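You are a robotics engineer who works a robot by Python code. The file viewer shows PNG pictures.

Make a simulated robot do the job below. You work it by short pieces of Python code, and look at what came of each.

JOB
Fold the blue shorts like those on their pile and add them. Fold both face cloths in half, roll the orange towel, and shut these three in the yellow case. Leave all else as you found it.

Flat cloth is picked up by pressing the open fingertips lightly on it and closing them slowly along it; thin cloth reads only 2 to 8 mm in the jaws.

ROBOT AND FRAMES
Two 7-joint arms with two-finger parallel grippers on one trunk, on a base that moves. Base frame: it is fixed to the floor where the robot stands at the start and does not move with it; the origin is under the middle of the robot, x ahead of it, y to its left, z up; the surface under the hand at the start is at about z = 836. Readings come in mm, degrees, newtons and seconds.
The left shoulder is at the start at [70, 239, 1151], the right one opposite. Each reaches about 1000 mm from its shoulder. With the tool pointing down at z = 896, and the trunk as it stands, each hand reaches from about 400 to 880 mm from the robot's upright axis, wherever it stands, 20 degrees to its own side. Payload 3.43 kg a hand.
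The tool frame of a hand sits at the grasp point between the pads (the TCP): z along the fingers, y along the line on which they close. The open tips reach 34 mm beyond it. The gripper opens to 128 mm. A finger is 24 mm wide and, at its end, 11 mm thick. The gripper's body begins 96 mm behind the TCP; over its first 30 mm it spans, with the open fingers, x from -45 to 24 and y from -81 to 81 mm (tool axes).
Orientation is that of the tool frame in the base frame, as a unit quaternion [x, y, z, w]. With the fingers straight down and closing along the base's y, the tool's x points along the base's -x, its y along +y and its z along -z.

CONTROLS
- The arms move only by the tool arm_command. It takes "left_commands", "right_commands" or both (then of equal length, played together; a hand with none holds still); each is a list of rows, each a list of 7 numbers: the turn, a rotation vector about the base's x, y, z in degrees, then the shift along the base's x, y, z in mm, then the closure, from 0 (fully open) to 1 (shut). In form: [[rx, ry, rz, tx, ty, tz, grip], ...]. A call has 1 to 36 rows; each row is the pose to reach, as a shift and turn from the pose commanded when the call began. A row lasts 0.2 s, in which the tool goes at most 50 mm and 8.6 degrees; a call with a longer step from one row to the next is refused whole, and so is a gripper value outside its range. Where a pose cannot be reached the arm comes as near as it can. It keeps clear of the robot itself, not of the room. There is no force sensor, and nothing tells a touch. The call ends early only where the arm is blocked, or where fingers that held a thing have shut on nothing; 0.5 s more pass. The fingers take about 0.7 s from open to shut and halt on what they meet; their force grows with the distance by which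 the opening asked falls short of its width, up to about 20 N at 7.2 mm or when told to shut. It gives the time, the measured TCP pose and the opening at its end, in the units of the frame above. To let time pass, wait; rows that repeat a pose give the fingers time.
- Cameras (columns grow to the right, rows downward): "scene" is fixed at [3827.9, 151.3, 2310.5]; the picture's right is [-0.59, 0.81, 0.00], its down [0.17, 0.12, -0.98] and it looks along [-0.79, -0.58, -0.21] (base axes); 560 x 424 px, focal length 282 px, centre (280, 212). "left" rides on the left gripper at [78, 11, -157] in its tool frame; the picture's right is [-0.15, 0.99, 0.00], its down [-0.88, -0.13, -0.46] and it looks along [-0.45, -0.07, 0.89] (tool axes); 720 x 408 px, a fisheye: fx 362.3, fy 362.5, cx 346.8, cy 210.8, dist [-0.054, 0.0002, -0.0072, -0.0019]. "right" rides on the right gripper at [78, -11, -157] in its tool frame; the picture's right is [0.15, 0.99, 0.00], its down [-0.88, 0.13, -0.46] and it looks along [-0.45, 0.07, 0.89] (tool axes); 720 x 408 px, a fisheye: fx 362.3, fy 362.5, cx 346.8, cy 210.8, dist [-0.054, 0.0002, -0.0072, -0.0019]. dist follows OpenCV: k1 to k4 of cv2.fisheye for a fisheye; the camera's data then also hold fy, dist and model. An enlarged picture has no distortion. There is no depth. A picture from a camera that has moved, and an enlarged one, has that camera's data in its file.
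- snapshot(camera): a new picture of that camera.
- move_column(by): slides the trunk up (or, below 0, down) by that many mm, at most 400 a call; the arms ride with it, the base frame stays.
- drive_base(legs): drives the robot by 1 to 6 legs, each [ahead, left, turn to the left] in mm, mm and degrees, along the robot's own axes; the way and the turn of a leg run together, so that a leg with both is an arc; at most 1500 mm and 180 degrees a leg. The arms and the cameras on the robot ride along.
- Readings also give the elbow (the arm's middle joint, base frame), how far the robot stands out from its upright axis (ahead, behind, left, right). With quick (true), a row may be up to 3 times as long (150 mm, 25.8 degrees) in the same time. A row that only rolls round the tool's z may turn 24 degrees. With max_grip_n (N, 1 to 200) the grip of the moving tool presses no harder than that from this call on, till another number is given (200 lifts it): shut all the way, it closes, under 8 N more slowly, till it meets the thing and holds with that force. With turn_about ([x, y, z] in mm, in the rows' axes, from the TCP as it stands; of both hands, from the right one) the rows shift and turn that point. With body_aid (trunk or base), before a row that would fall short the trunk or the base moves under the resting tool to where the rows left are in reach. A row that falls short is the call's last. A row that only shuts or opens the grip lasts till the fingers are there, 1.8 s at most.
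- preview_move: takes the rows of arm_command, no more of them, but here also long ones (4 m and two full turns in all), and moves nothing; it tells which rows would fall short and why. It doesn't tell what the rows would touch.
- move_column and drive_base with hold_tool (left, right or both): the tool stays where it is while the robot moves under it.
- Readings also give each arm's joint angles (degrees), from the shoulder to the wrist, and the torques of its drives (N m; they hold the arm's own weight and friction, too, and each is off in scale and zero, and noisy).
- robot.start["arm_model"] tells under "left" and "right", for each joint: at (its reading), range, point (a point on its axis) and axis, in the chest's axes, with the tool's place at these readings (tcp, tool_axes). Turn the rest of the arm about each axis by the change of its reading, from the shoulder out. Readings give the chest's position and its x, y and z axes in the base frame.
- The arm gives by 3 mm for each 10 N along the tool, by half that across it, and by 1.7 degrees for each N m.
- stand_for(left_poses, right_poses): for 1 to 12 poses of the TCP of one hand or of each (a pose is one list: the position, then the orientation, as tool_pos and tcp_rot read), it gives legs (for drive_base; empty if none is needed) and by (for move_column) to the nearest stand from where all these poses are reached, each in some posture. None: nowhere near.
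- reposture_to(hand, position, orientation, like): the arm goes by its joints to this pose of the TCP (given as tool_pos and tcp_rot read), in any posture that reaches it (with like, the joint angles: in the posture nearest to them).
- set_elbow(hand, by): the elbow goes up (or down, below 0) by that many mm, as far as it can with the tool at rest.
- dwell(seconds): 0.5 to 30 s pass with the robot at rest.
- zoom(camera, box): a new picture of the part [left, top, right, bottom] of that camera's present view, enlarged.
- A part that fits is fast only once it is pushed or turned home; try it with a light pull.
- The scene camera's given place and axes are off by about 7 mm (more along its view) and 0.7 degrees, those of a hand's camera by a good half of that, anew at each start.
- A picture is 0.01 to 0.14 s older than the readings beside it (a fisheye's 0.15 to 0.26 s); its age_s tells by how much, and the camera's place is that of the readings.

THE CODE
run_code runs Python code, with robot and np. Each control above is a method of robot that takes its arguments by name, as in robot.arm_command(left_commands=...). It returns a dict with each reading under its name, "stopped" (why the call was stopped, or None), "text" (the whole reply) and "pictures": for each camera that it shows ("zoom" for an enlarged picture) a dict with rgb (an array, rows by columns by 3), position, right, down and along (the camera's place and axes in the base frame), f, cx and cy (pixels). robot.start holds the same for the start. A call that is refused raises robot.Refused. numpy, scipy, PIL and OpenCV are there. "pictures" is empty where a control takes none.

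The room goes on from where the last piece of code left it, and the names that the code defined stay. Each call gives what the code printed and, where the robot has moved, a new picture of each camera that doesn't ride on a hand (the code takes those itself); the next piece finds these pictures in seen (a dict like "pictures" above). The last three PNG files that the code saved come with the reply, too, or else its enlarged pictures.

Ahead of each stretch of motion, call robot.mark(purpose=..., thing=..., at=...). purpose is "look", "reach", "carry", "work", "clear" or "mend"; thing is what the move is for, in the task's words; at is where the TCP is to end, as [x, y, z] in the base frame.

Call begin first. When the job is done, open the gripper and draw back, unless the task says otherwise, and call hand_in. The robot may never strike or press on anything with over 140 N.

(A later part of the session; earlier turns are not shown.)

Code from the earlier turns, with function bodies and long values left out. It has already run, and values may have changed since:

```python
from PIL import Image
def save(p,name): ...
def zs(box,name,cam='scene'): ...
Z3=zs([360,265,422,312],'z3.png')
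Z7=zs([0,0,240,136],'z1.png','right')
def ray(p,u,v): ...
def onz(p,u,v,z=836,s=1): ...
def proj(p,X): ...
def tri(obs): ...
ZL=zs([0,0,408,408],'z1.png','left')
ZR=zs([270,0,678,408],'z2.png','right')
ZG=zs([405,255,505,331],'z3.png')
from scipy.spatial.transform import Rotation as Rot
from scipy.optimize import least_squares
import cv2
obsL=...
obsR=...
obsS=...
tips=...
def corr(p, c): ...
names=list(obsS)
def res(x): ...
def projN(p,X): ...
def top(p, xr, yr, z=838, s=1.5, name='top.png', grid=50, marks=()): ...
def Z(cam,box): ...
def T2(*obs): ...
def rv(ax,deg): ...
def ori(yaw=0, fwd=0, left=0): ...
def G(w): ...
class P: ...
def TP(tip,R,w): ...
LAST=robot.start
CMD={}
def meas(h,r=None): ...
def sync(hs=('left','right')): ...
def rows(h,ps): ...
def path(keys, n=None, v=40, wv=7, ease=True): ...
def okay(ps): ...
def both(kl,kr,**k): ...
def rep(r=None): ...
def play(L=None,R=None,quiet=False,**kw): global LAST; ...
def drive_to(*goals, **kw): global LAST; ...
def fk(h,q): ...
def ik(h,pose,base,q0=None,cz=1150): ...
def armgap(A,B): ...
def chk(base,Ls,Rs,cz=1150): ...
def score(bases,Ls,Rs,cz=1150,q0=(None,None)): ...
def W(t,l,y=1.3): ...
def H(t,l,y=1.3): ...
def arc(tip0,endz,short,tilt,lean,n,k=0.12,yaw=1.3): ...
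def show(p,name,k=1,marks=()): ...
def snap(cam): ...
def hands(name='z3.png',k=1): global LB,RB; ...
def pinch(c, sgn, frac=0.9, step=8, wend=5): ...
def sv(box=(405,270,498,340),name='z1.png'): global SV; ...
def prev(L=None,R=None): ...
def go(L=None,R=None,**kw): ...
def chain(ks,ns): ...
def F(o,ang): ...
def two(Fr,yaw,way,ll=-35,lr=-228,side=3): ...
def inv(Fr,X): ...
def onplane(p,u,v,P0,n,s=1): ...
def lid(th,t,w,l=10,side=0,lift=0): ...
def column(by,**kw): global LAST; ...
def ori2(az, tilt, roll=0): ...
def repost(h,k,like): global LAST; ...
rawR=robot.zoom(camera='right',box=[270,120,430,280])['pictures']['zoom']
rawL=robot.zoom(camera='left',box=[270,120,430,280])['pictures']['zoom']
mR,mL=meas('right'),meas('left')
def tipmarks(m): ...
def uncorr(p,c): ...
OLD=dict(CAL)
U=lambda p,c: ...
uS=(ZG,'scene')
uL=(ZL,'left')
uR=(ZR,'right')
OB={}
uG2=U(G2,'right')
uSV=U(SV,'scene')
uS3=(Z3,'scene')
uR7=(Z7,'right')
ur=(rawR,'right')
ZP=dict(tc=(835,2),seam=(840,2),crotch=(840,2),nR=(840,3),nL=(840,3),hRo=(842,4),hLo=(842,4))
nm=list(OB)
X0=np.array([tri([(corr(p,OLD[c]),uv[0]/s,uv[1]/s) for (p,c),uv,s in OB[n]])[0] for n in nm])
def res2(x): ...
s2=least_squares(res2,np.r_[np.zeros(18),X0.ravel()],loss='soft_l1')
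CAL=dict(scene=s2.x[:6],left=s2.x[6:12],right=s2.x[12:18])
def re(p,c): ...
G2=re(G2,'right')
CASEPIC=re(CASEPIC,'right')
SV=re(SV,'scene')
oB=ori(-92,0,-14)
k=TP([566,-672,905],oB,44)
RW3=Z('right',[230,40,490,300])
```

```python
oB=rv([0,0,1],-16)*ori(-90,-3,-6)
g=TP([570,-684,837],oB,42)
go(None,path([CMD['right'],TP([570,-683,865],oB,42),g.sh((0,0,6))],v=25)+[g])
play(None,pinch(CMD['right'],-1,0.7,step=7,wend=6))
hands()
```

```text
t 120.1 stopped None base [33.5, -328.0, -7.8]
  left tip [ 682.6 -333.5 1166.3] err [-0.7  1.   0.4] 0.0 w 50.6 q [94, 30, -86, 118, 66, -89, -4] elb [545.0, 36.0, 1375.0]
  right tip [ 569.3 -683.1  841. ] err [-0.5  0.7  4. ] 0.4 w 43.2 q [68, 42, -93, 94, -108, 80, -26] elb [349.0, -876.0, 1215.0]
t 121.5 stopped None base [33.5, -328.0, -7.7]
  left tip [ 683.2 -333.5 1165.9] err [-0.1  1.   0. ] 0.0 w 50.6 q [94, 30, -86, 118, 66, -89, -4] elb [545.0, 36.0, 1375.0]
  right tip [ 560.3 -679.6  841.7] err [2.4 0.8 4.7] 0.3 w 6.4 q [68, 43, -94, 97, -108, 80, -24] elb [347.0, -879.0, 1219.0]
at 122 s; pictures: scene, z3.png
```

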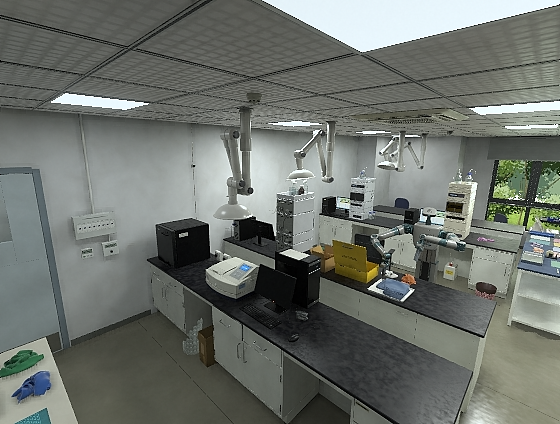

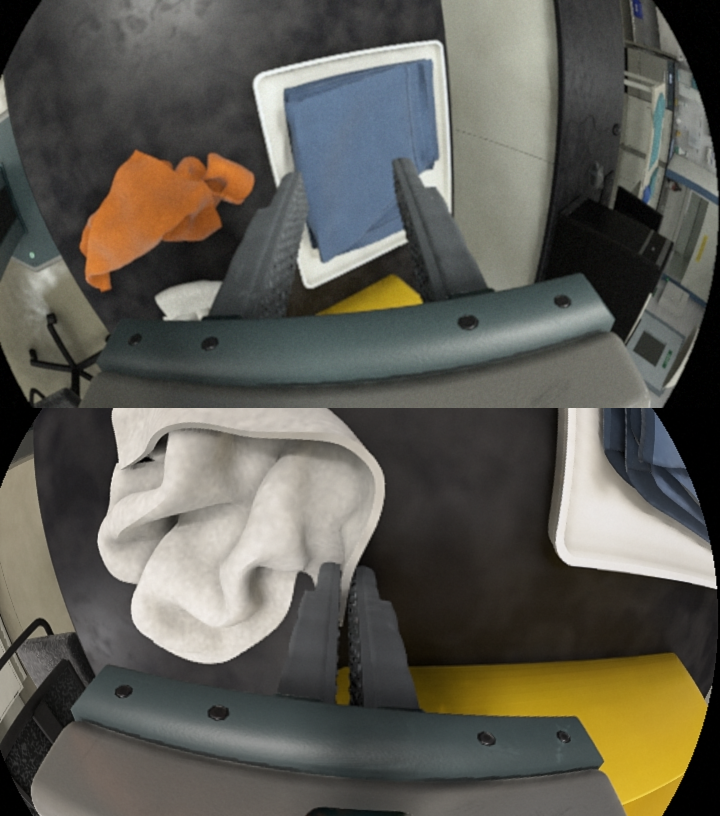

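```python
base=LAST['robot x, y, heading']
oH=rv([0,0,1],-7)*ori(-90,0,0)
kr=[CMD['right'],TP([555,-675,900],oB,0),TP([545,-640,1120],oH,0),TP([560,-520,1305],oH,0),TP([580,-270,1310],oH,0)]
oS=rv([0,0,1],-7)*ori(-90,0,-75)
kl=[CMD['left'],TP([650,-130,1130],rv([0,0,1],-7)*ori(-90,15,-35),56),TP([600,-20,1060],oS,60)]
chk(base,[kl[-1]],[kr[-1]],1345)
Rp=path(kr,v=36);Lp=path(kl,n=len(Rp)-5);assert okay([kl[0]]+Lp)
robot.mark(purpose='carry',thing='white face cloth',at=kr[-1].p.tolist())
go(Lp,Rp);hands();sv((390,225,490,301))
```

```text
L 0 [17, 49, 2, 79, 123, -102, -81] R 0 [107, -3, -76, 79, -75, 106, -5] gap 476
t 127.8 stopped None base [33.5, -328.0, -7.7]
  left tip [ 600.6  -19.9 1059.4] err [ 0.5  0.1 -0.7] 0.2 w 59.5 q [52, 74, -73, 80, 161, -78, -109] elb [316.0, 282.0, 1258.0]
  right tip [ 580.  -269.4 1310.3] err [0.2 0.7 0.3] 0.4 w 4.2 q [116, -1, -87, 79, -65, 97, -8] elb [460.0, -585.0, 1529.0]
at 128 s; pictures: scene, z3.png, z1.png
```

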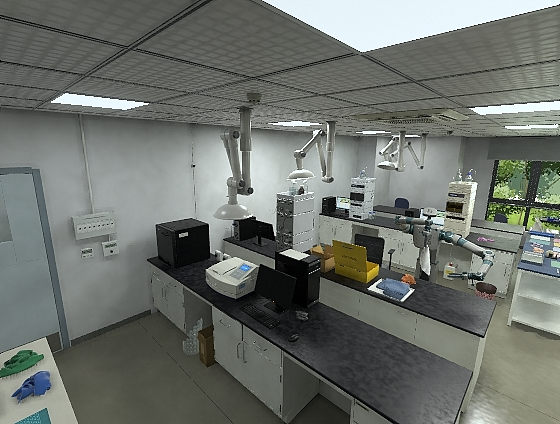

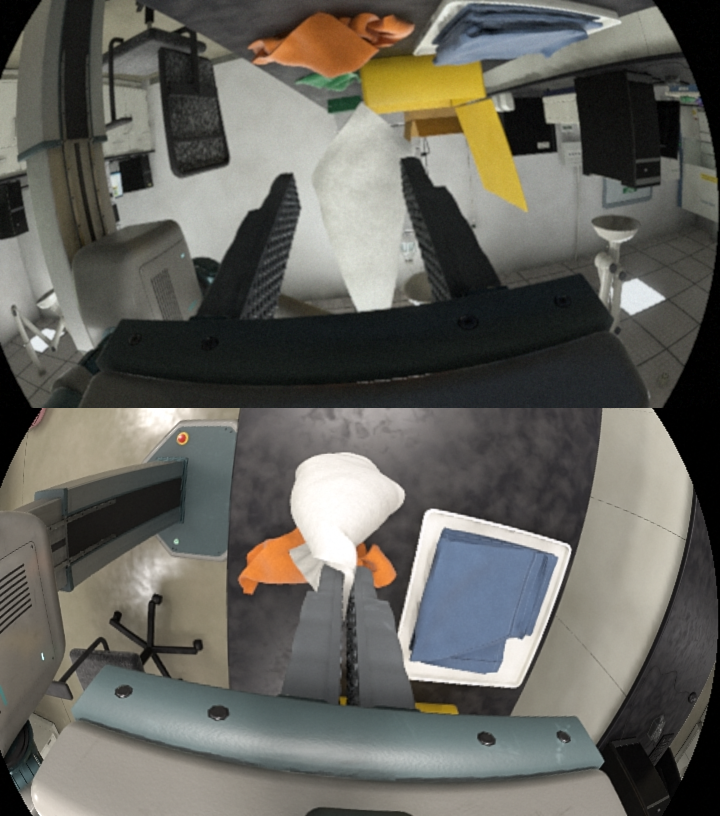

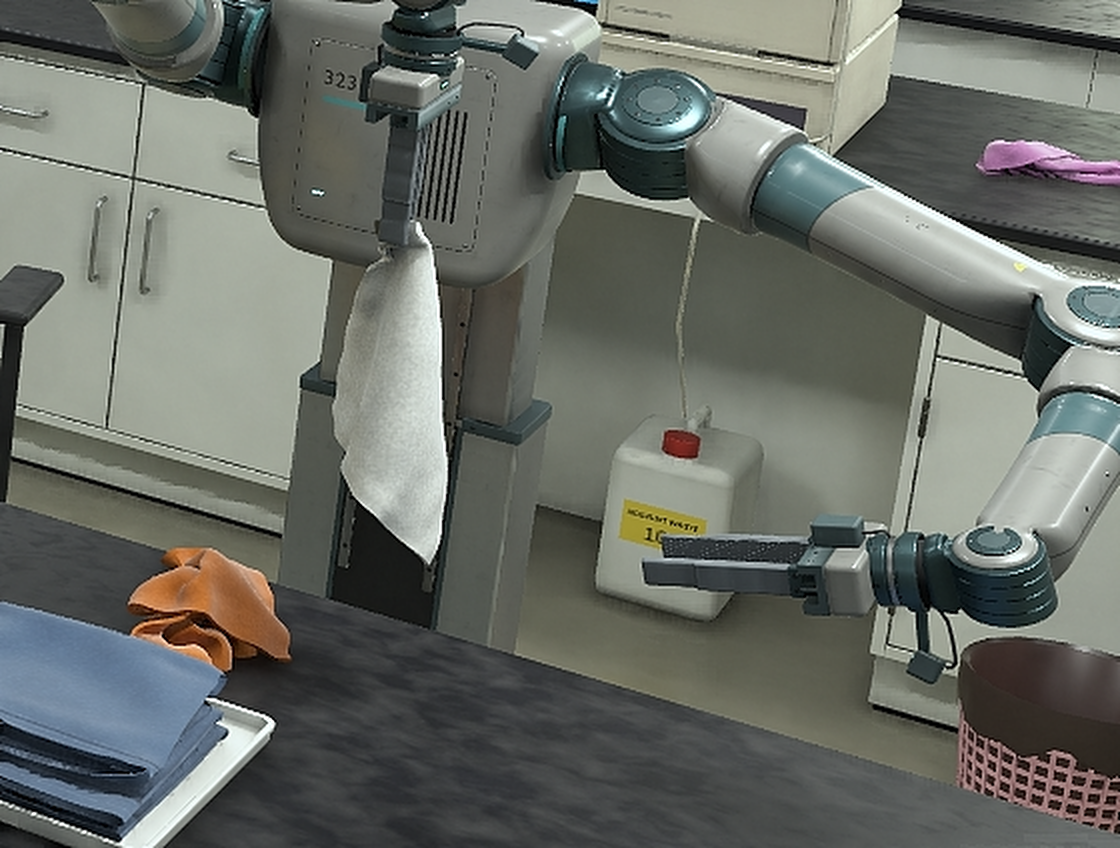

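```python
sv((402,242,452,280))
LW3=Z('left',[250,85,480,315]);show(LW3,'z2.png',1.5)
RW3=Z('right',[255,25,445,215]);show(RW3,'z3.png',1.5)
```

```text
at 132 s; pictures: z1.png, z2.png, z3.png
```

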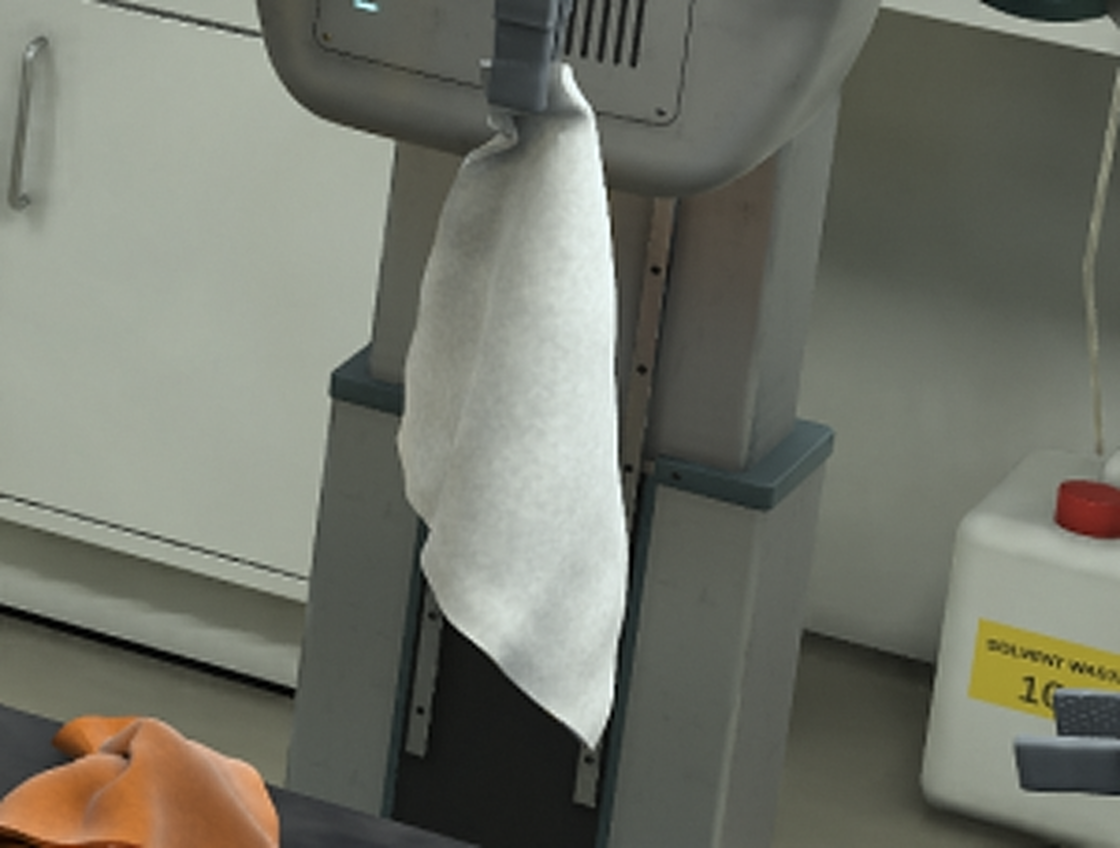

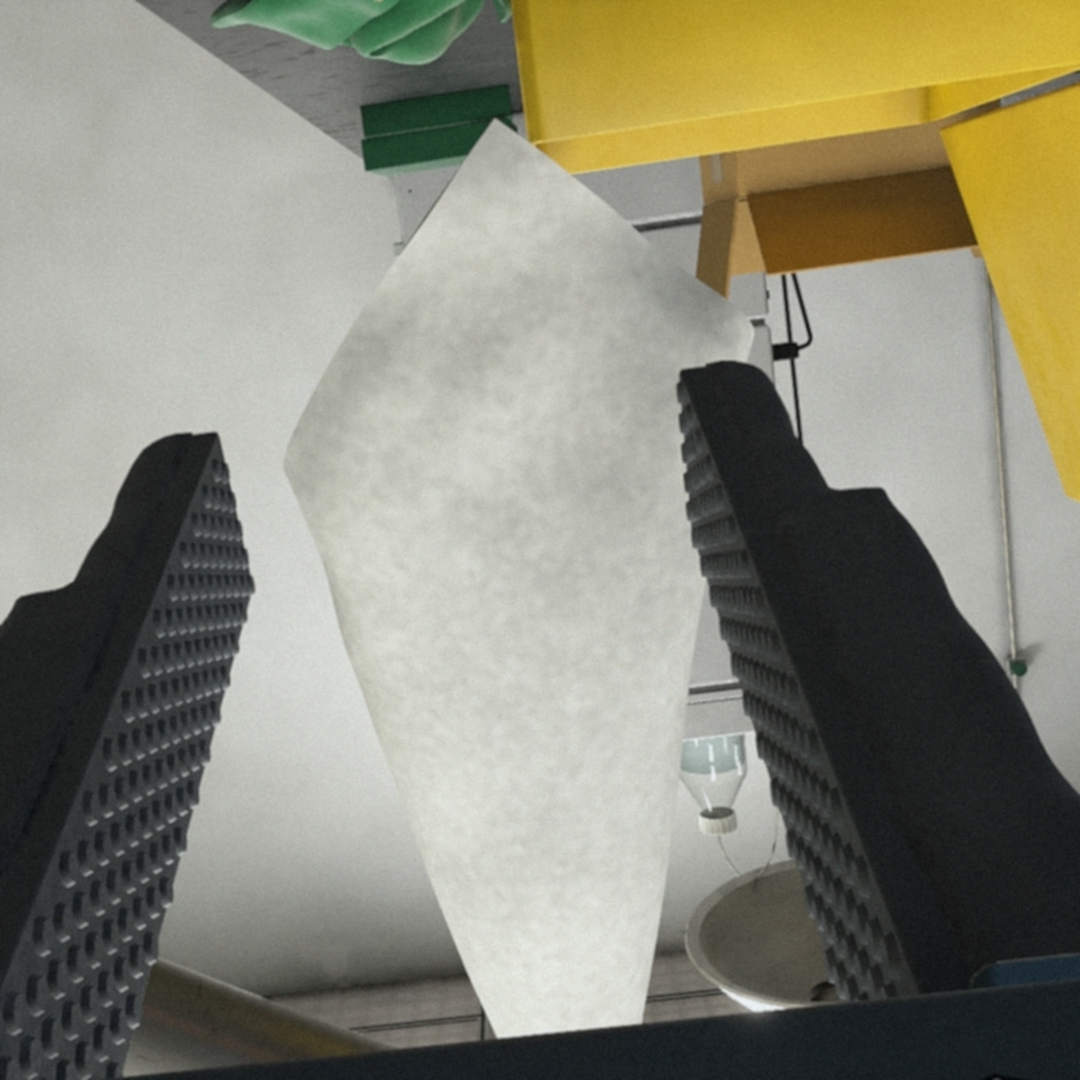

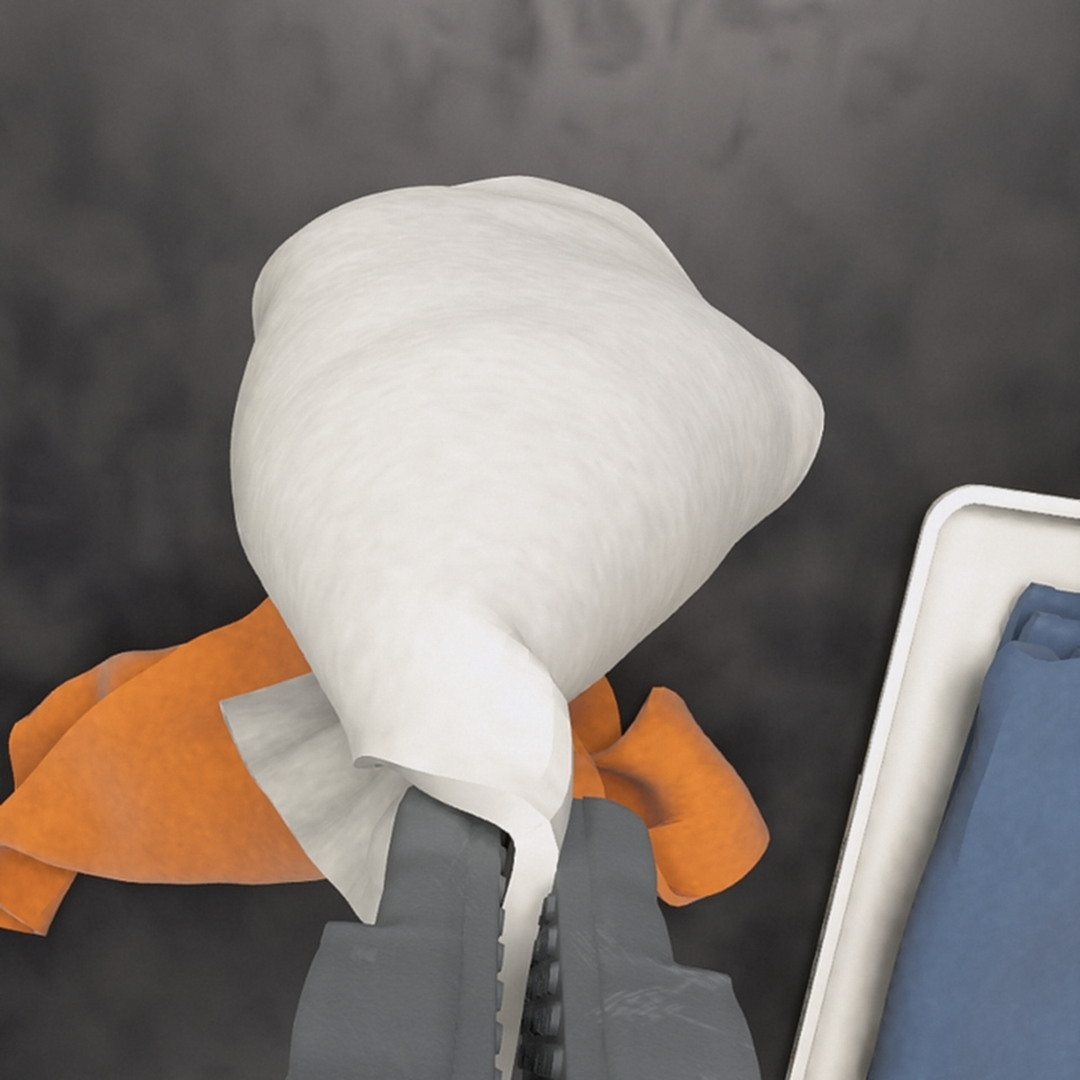

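```python
Cc,e=tri([(SV,595/2,748/2),(LW3,495/1.5,120/1.5)]);print('C',Cc,e)
tipR=meas('right').tip();print(tipR,np.linalg.norm(Cc-tipR))
def onsphere(p,u,v,c,r,s=1):
    o,d=ray(p,u/s,v/s);b=d@(o-c);D=b*b-((o-c)@(o-c)-r*r)
    return (o+d*(-b+np.sqrt(D))).round(1)
Ls=(np.linalg.norm(Cc-tipR)+20)/1.414;print('side',Ls)
for uv in [(222,703),(372,922),(310,675)]: print(uv,onsphere(RW3,*uv,tipR+[0,0,12],Ls-12,1.5)-tipR)
print('front kink',tri([(SV,422/2,560/2),(LW3,750/1.5,335/1.5),(RW3,822/1.5,415/1.5)]))
```

```text
C [ 589.6 -199.3  997.6] [0.0, 0.0]
[ 580.05 -269.43 1310.3 ] 320.6116666173415
side 240.88519562753996
(222, 703) [ -64.55  -37.77 -204.3 ]
(372, 922) [ -31.15  -87.67 -197.1 ]
(310, 675) [ -45.05  -32.57 -210.  ]
front kink (array([ 645.7, -262.8, 1075.8]), [22.3, 15.0, 16.3])
at 132 s; pictures: none, as the robot has not moved
```

```python
c=CMD['right']
robot.mark(purpose='work',thing='white face cloth',at=c.p.tolist())
k=P(c.p,rv([0,0,1],-110)*c.R,0)
Rp=path([c,k],wv=7.5)
kl=TP([560,-60,1100],rv([0,0,1],15)*ori(-90,0,-78),60)
Lp=path([CMD['left'],kl],n=len(Rp))
go(Lp,Rp)
sv((402,242,452,280))
LW3=Z('left',[220,60,480,320]);show(LW3,'z2.png',1.5)
RW3=Z('right',[255,25,445,215]);show(RW3,'z3.png',1.5)
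```

```text
t 136.3 stopped None base [33.5, -328.0, -7.7]
  left tip [ 561.5  -60.6 1099.2] err [ 1.5 -0.6 -0.8] 0.1 w 59.5 q [-25, 80, 3, 111, 163, -45, -102] elb [195.0, 320.0, 1265.0]
  right tip [ 580.2 -269.5 1309.7] err [ 0.3  0.5 -0.3] 0.2 w 2.9 q [127, -2, -104, 79, -51, 84, 94] elb [421.0, -573.0, 1594.0]
at 138 s; pictures: scene, z1.png, z2.png, z3.png
```

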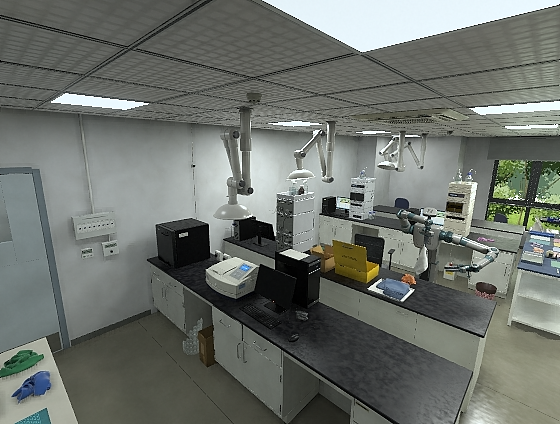

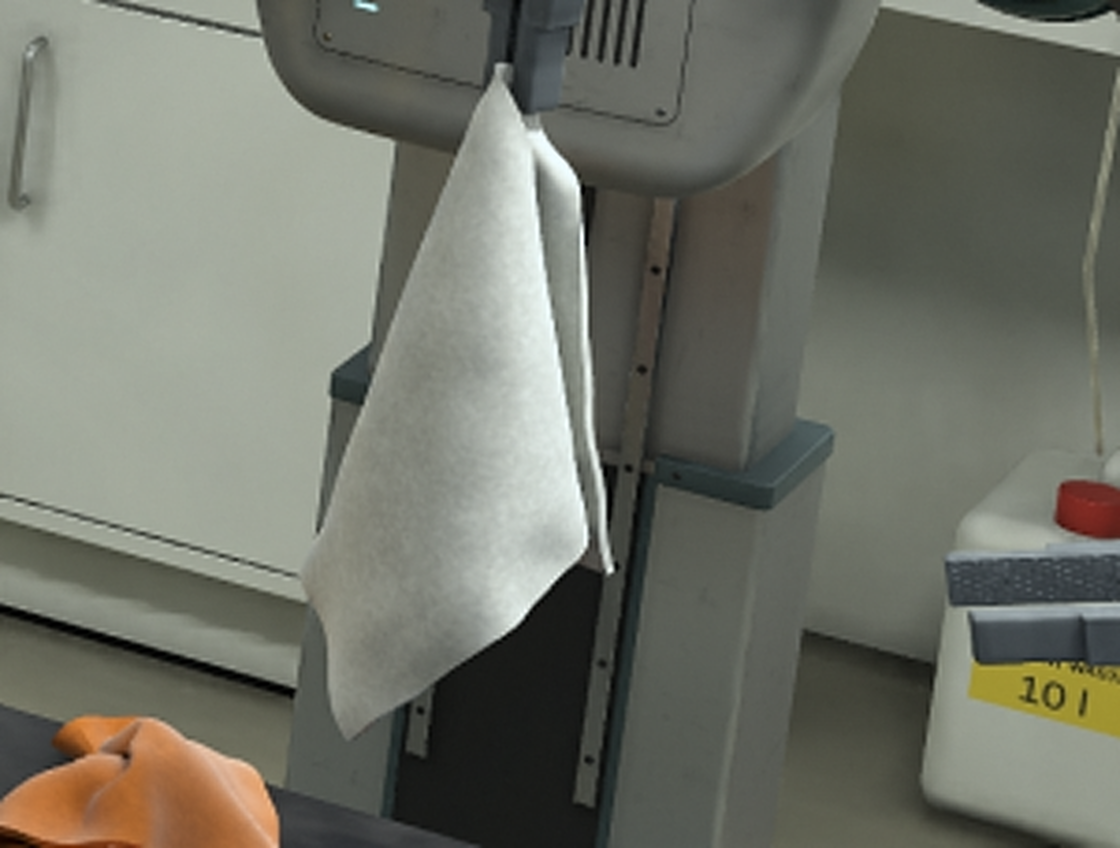

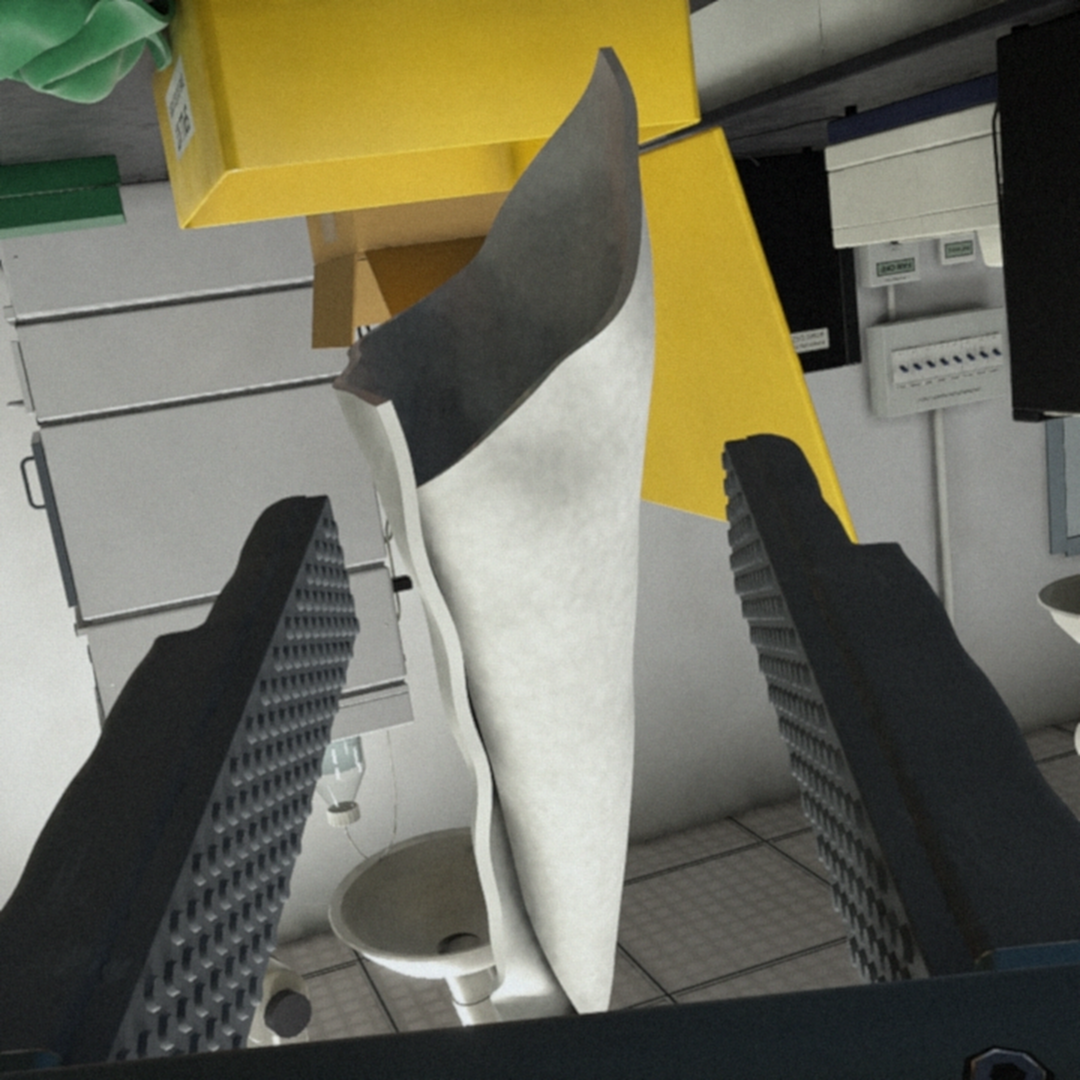

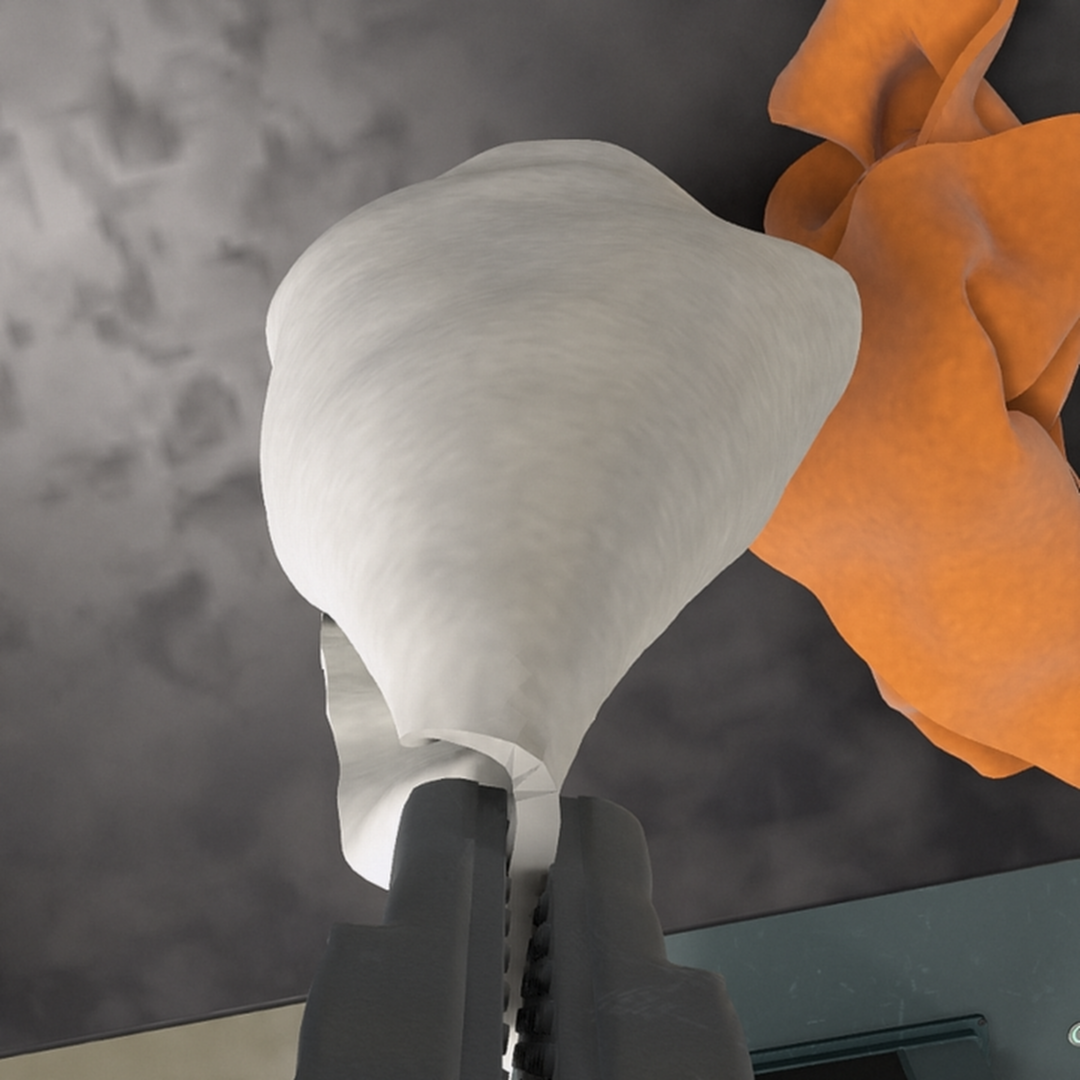

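```python
sv((412,258,440,279))
LW3=Z('left',[270,110,390,230]);show(LW3,'z2.png',1.5)
RW3=Z('right',[255,25,445,215]);show(RW3,'z3.png',1.5)
```

```text
at 141 s; pictures: z1.png, z2.png, z3.png
```

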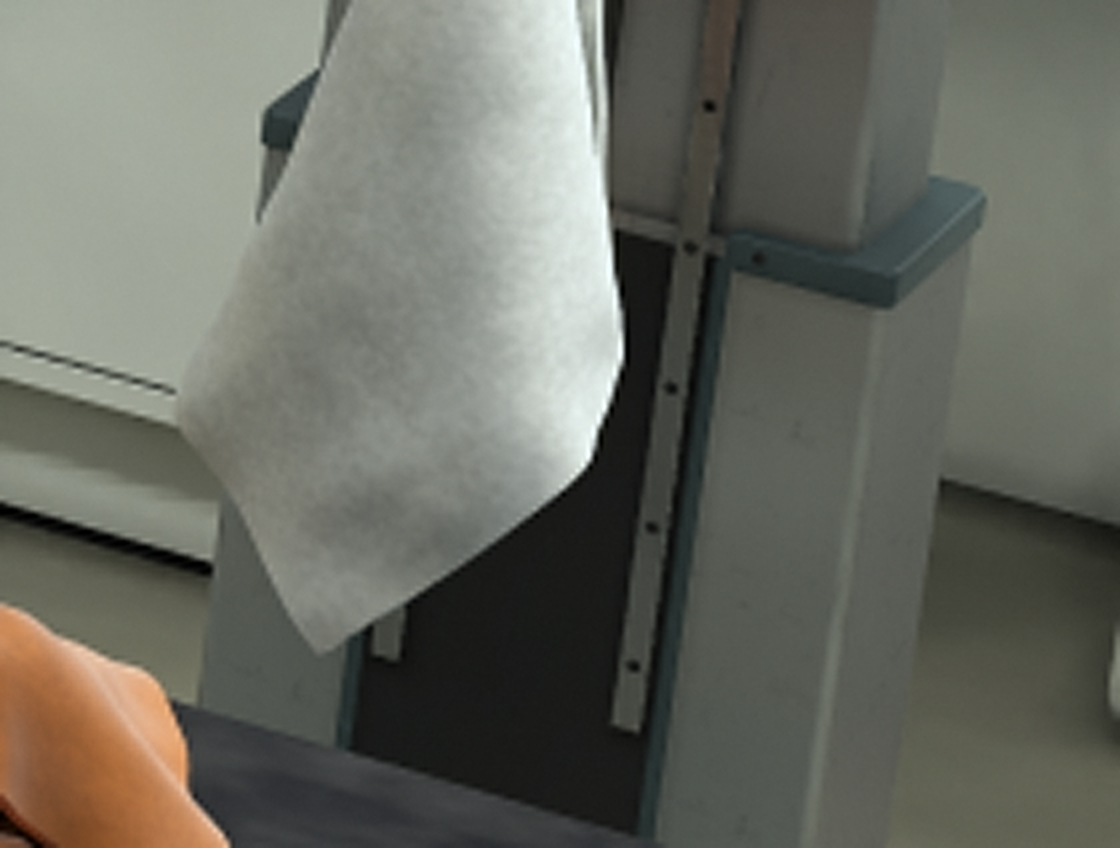

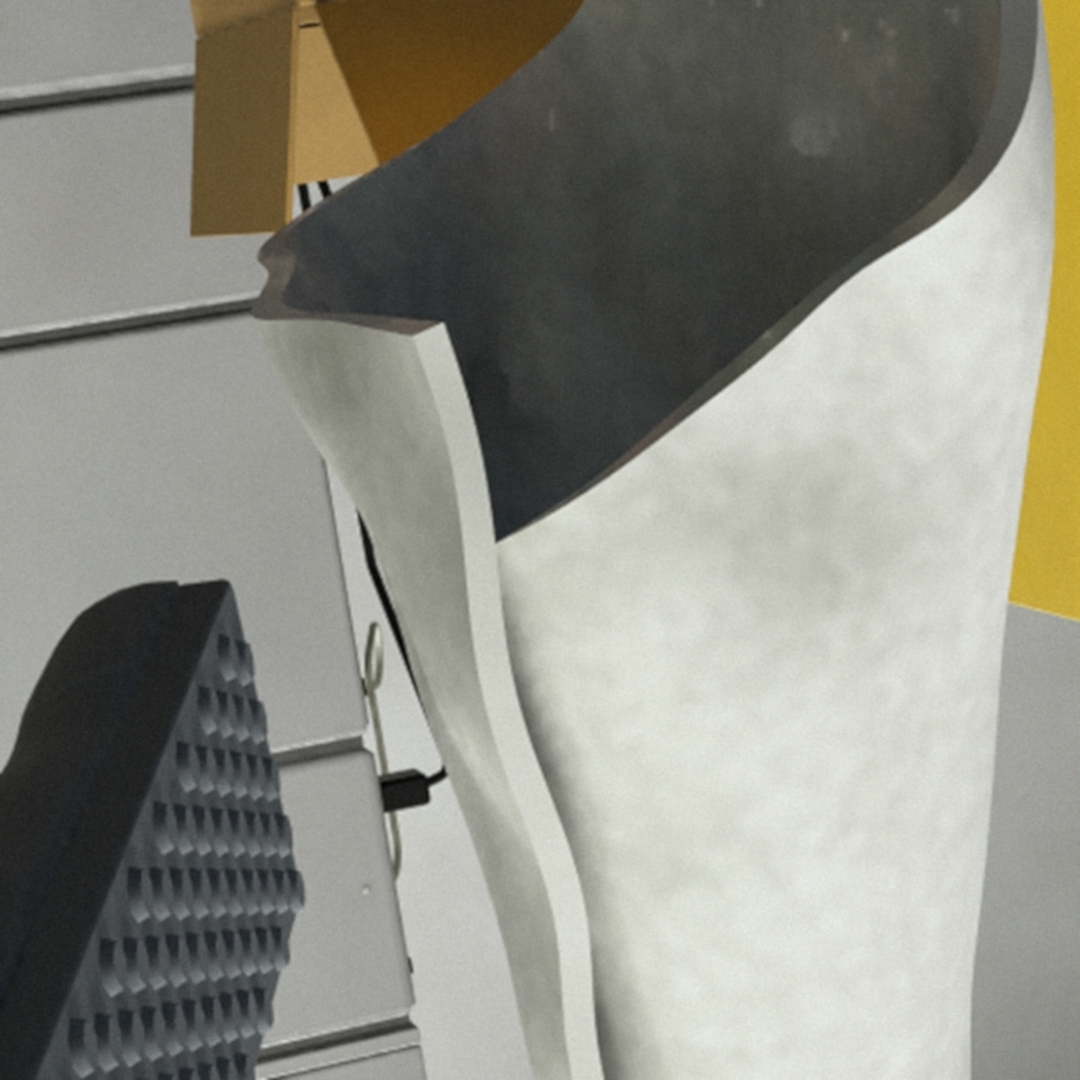

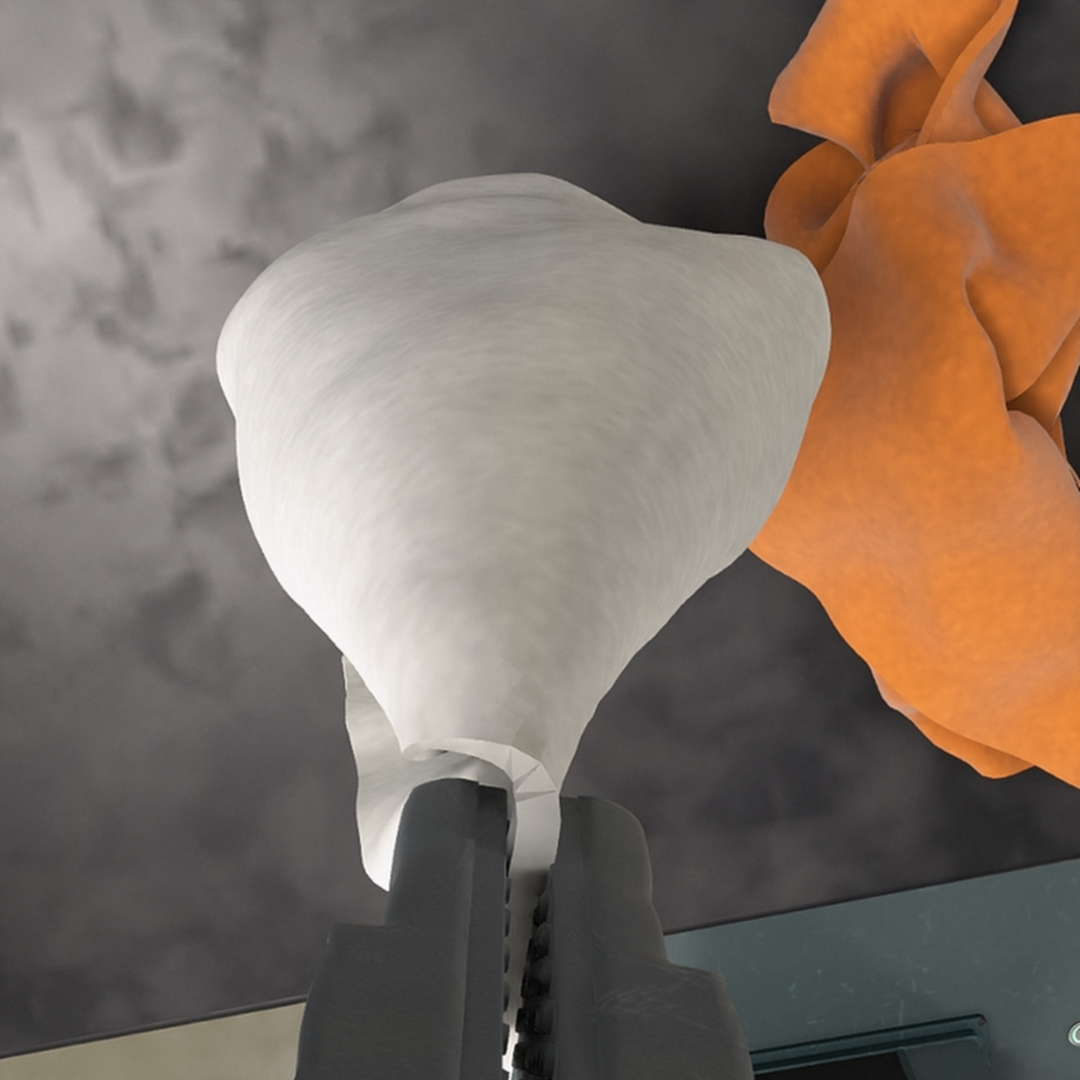

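```python
fr=[];ts=[]
for i in range(6):
    r=robot.zoom(camera='left',box=[270,110,390,230]);a=corr(r['pictures']['zoom'],CAL['left'])
    b=Z('scene',[412,258,440,279]);fr.append((a,b));ts.append(r.get('t'))
print(ts)
im=np.vstack([np.hstack([cv2.resize(a['rgb'],(320,320)) for a,b in fr]),np.hstack([cv2.resize(b['rgb'],(320,242)) for a,b in fr])])
Image.fromarray(im).save('z1.png')
show(fr[-1][0],'z2.png',1.5);show(fr[-1][1],'z3.png',2)
```

```text
[None, None, None, None, None, None]
at 144 s; pictures: z1.png, z2.png, z3.png
```

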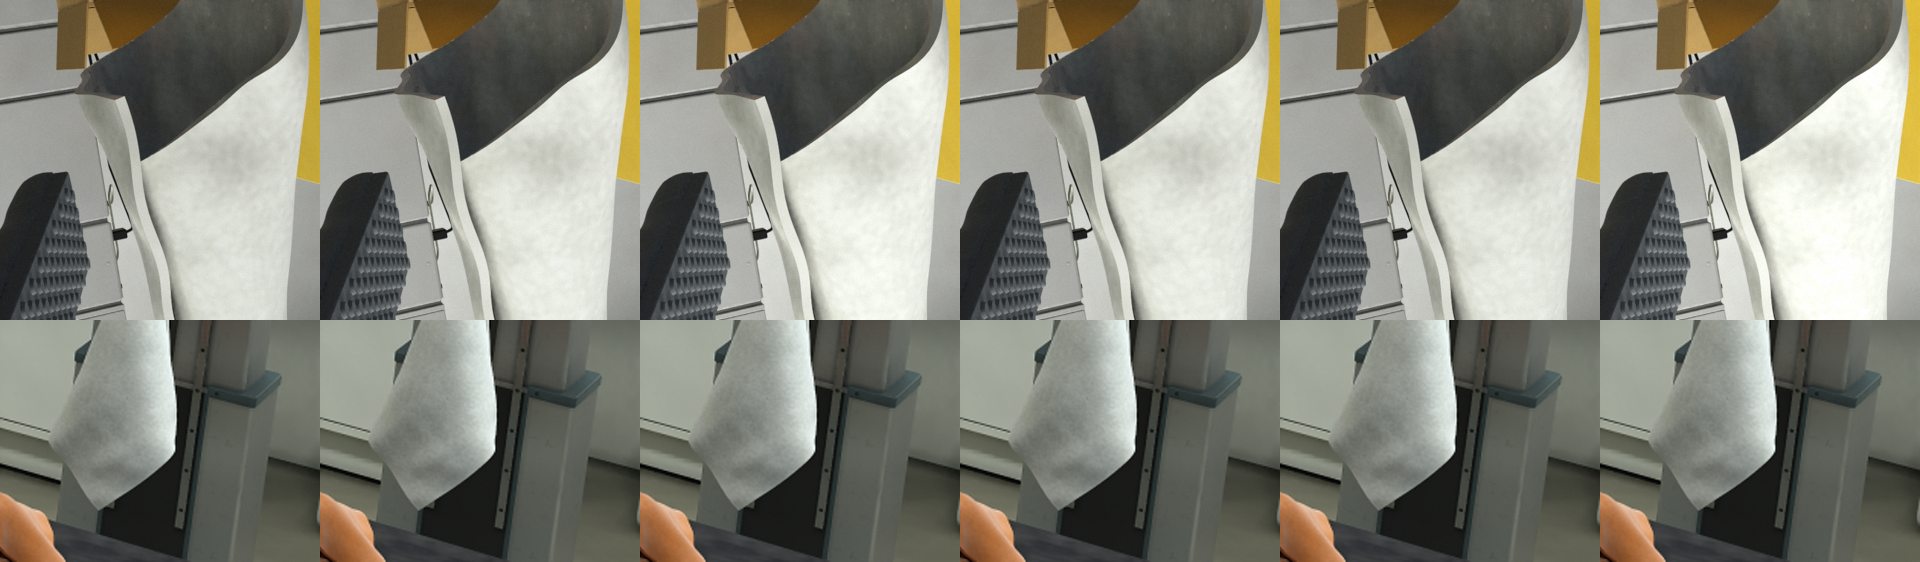

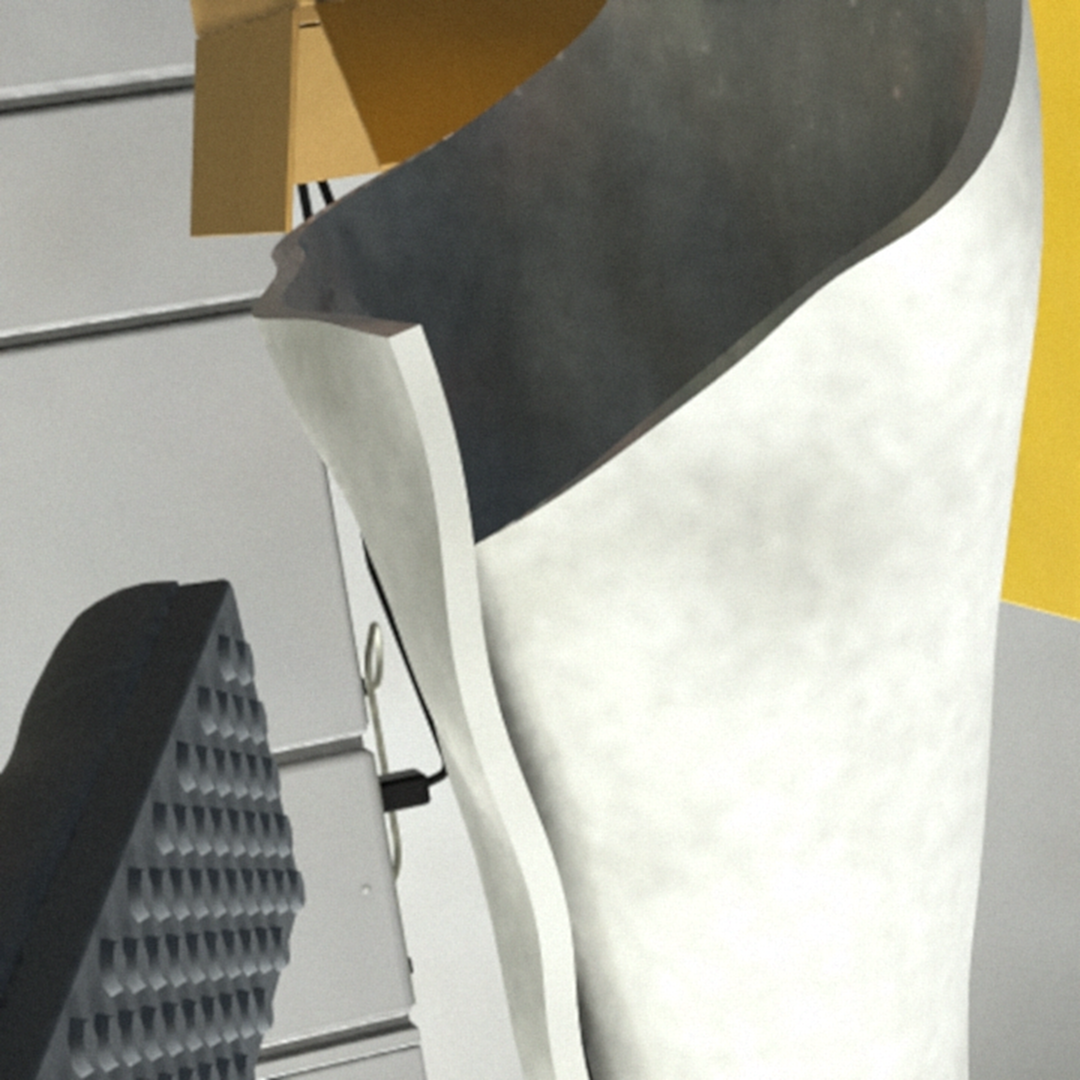

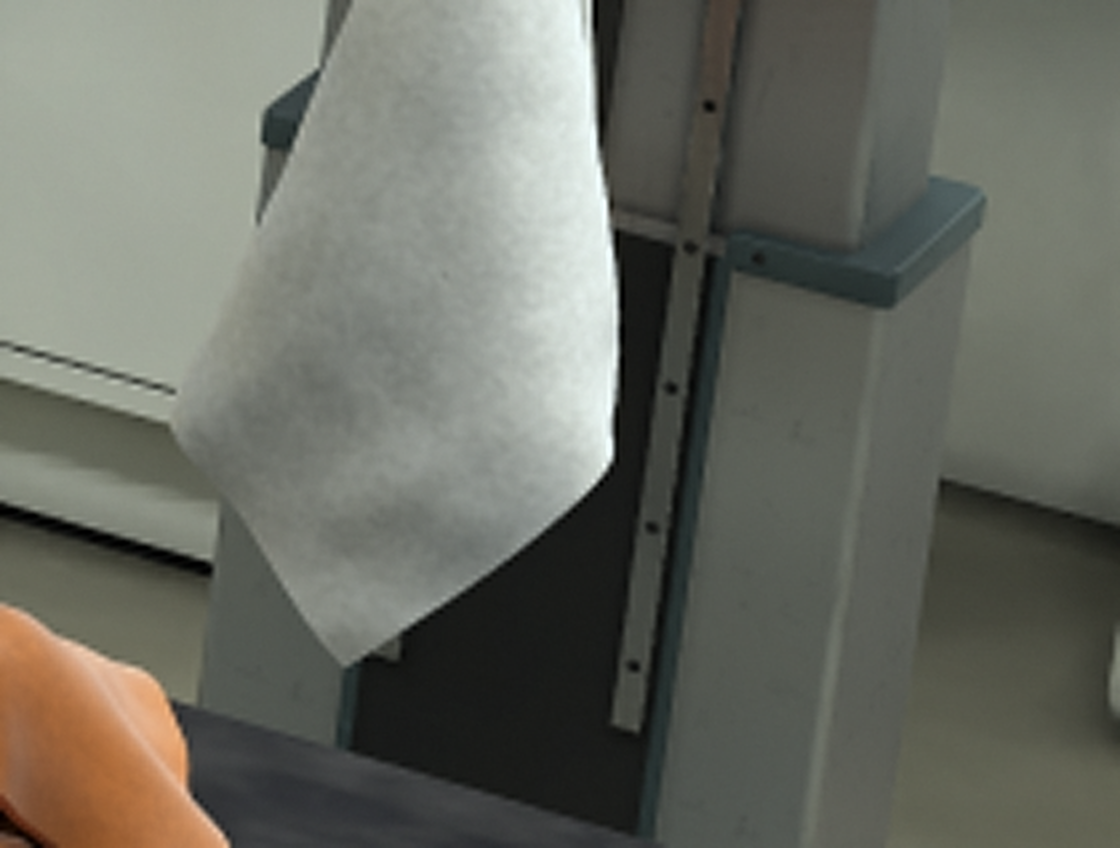

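```python
LW3=Z('left',[270,110,390,230]);RW3=Z('right',[285,110,365,190]);show(RW3,'z3.png',1.5)
sv((402,242,452,280))
print('first frame',tri([(SV,610/2,573/2),(LW3,408/1.5,330/1.5)]))
o,d=ray(LW3,408/1.5,330/1.5)
ms=[o+d*t for t in range(330,430,10)]
for X in ms: print(X.round(),np.linalg.norm(X-tipR).round(),(proj(RW3,X)*1.5).round(),(proj(SV,X)*2).round())
show(RW3,'z3.png',1.5,marks=ms);show(LW3,'z2.png',1.5)
```

```text
first frame (array([ 562.8, -206.2, 1079.3]), [1.9, 1.9])
[ 560. -186. 1080.] 246.0 [ 96. 471.] [659. 577.]
[ 561. -196. 1080.] 242.0 [177. 433.] [636. 571.]
[ 562. -205. 1081.] 239.0 [259. 394.] [613. 566.]
[ 563. -215. 1082.] 236.0 [342. 355.] [590. 560.]
[ 565. -225. 1082.] 233.0 [425. 315.] [567. 555.]
[ 566. -235. 1083.] 230.0 [510. 275.] [545. 549.]
[ 567. -245. 1083.] 229.0 [596. 234.] [522. 544.]
[ 568. -255. 1084.] 227.0 [682. 193.] [499. 539.]
[ 570. -265. 1085.] 226.0 [770. 151.] [477. 533.]
[ 571. -275. 1085.] 225.0 [859. 109.] [454. 528.]
at 144 s; pictures: z1.png, z3.png, z2.png
```

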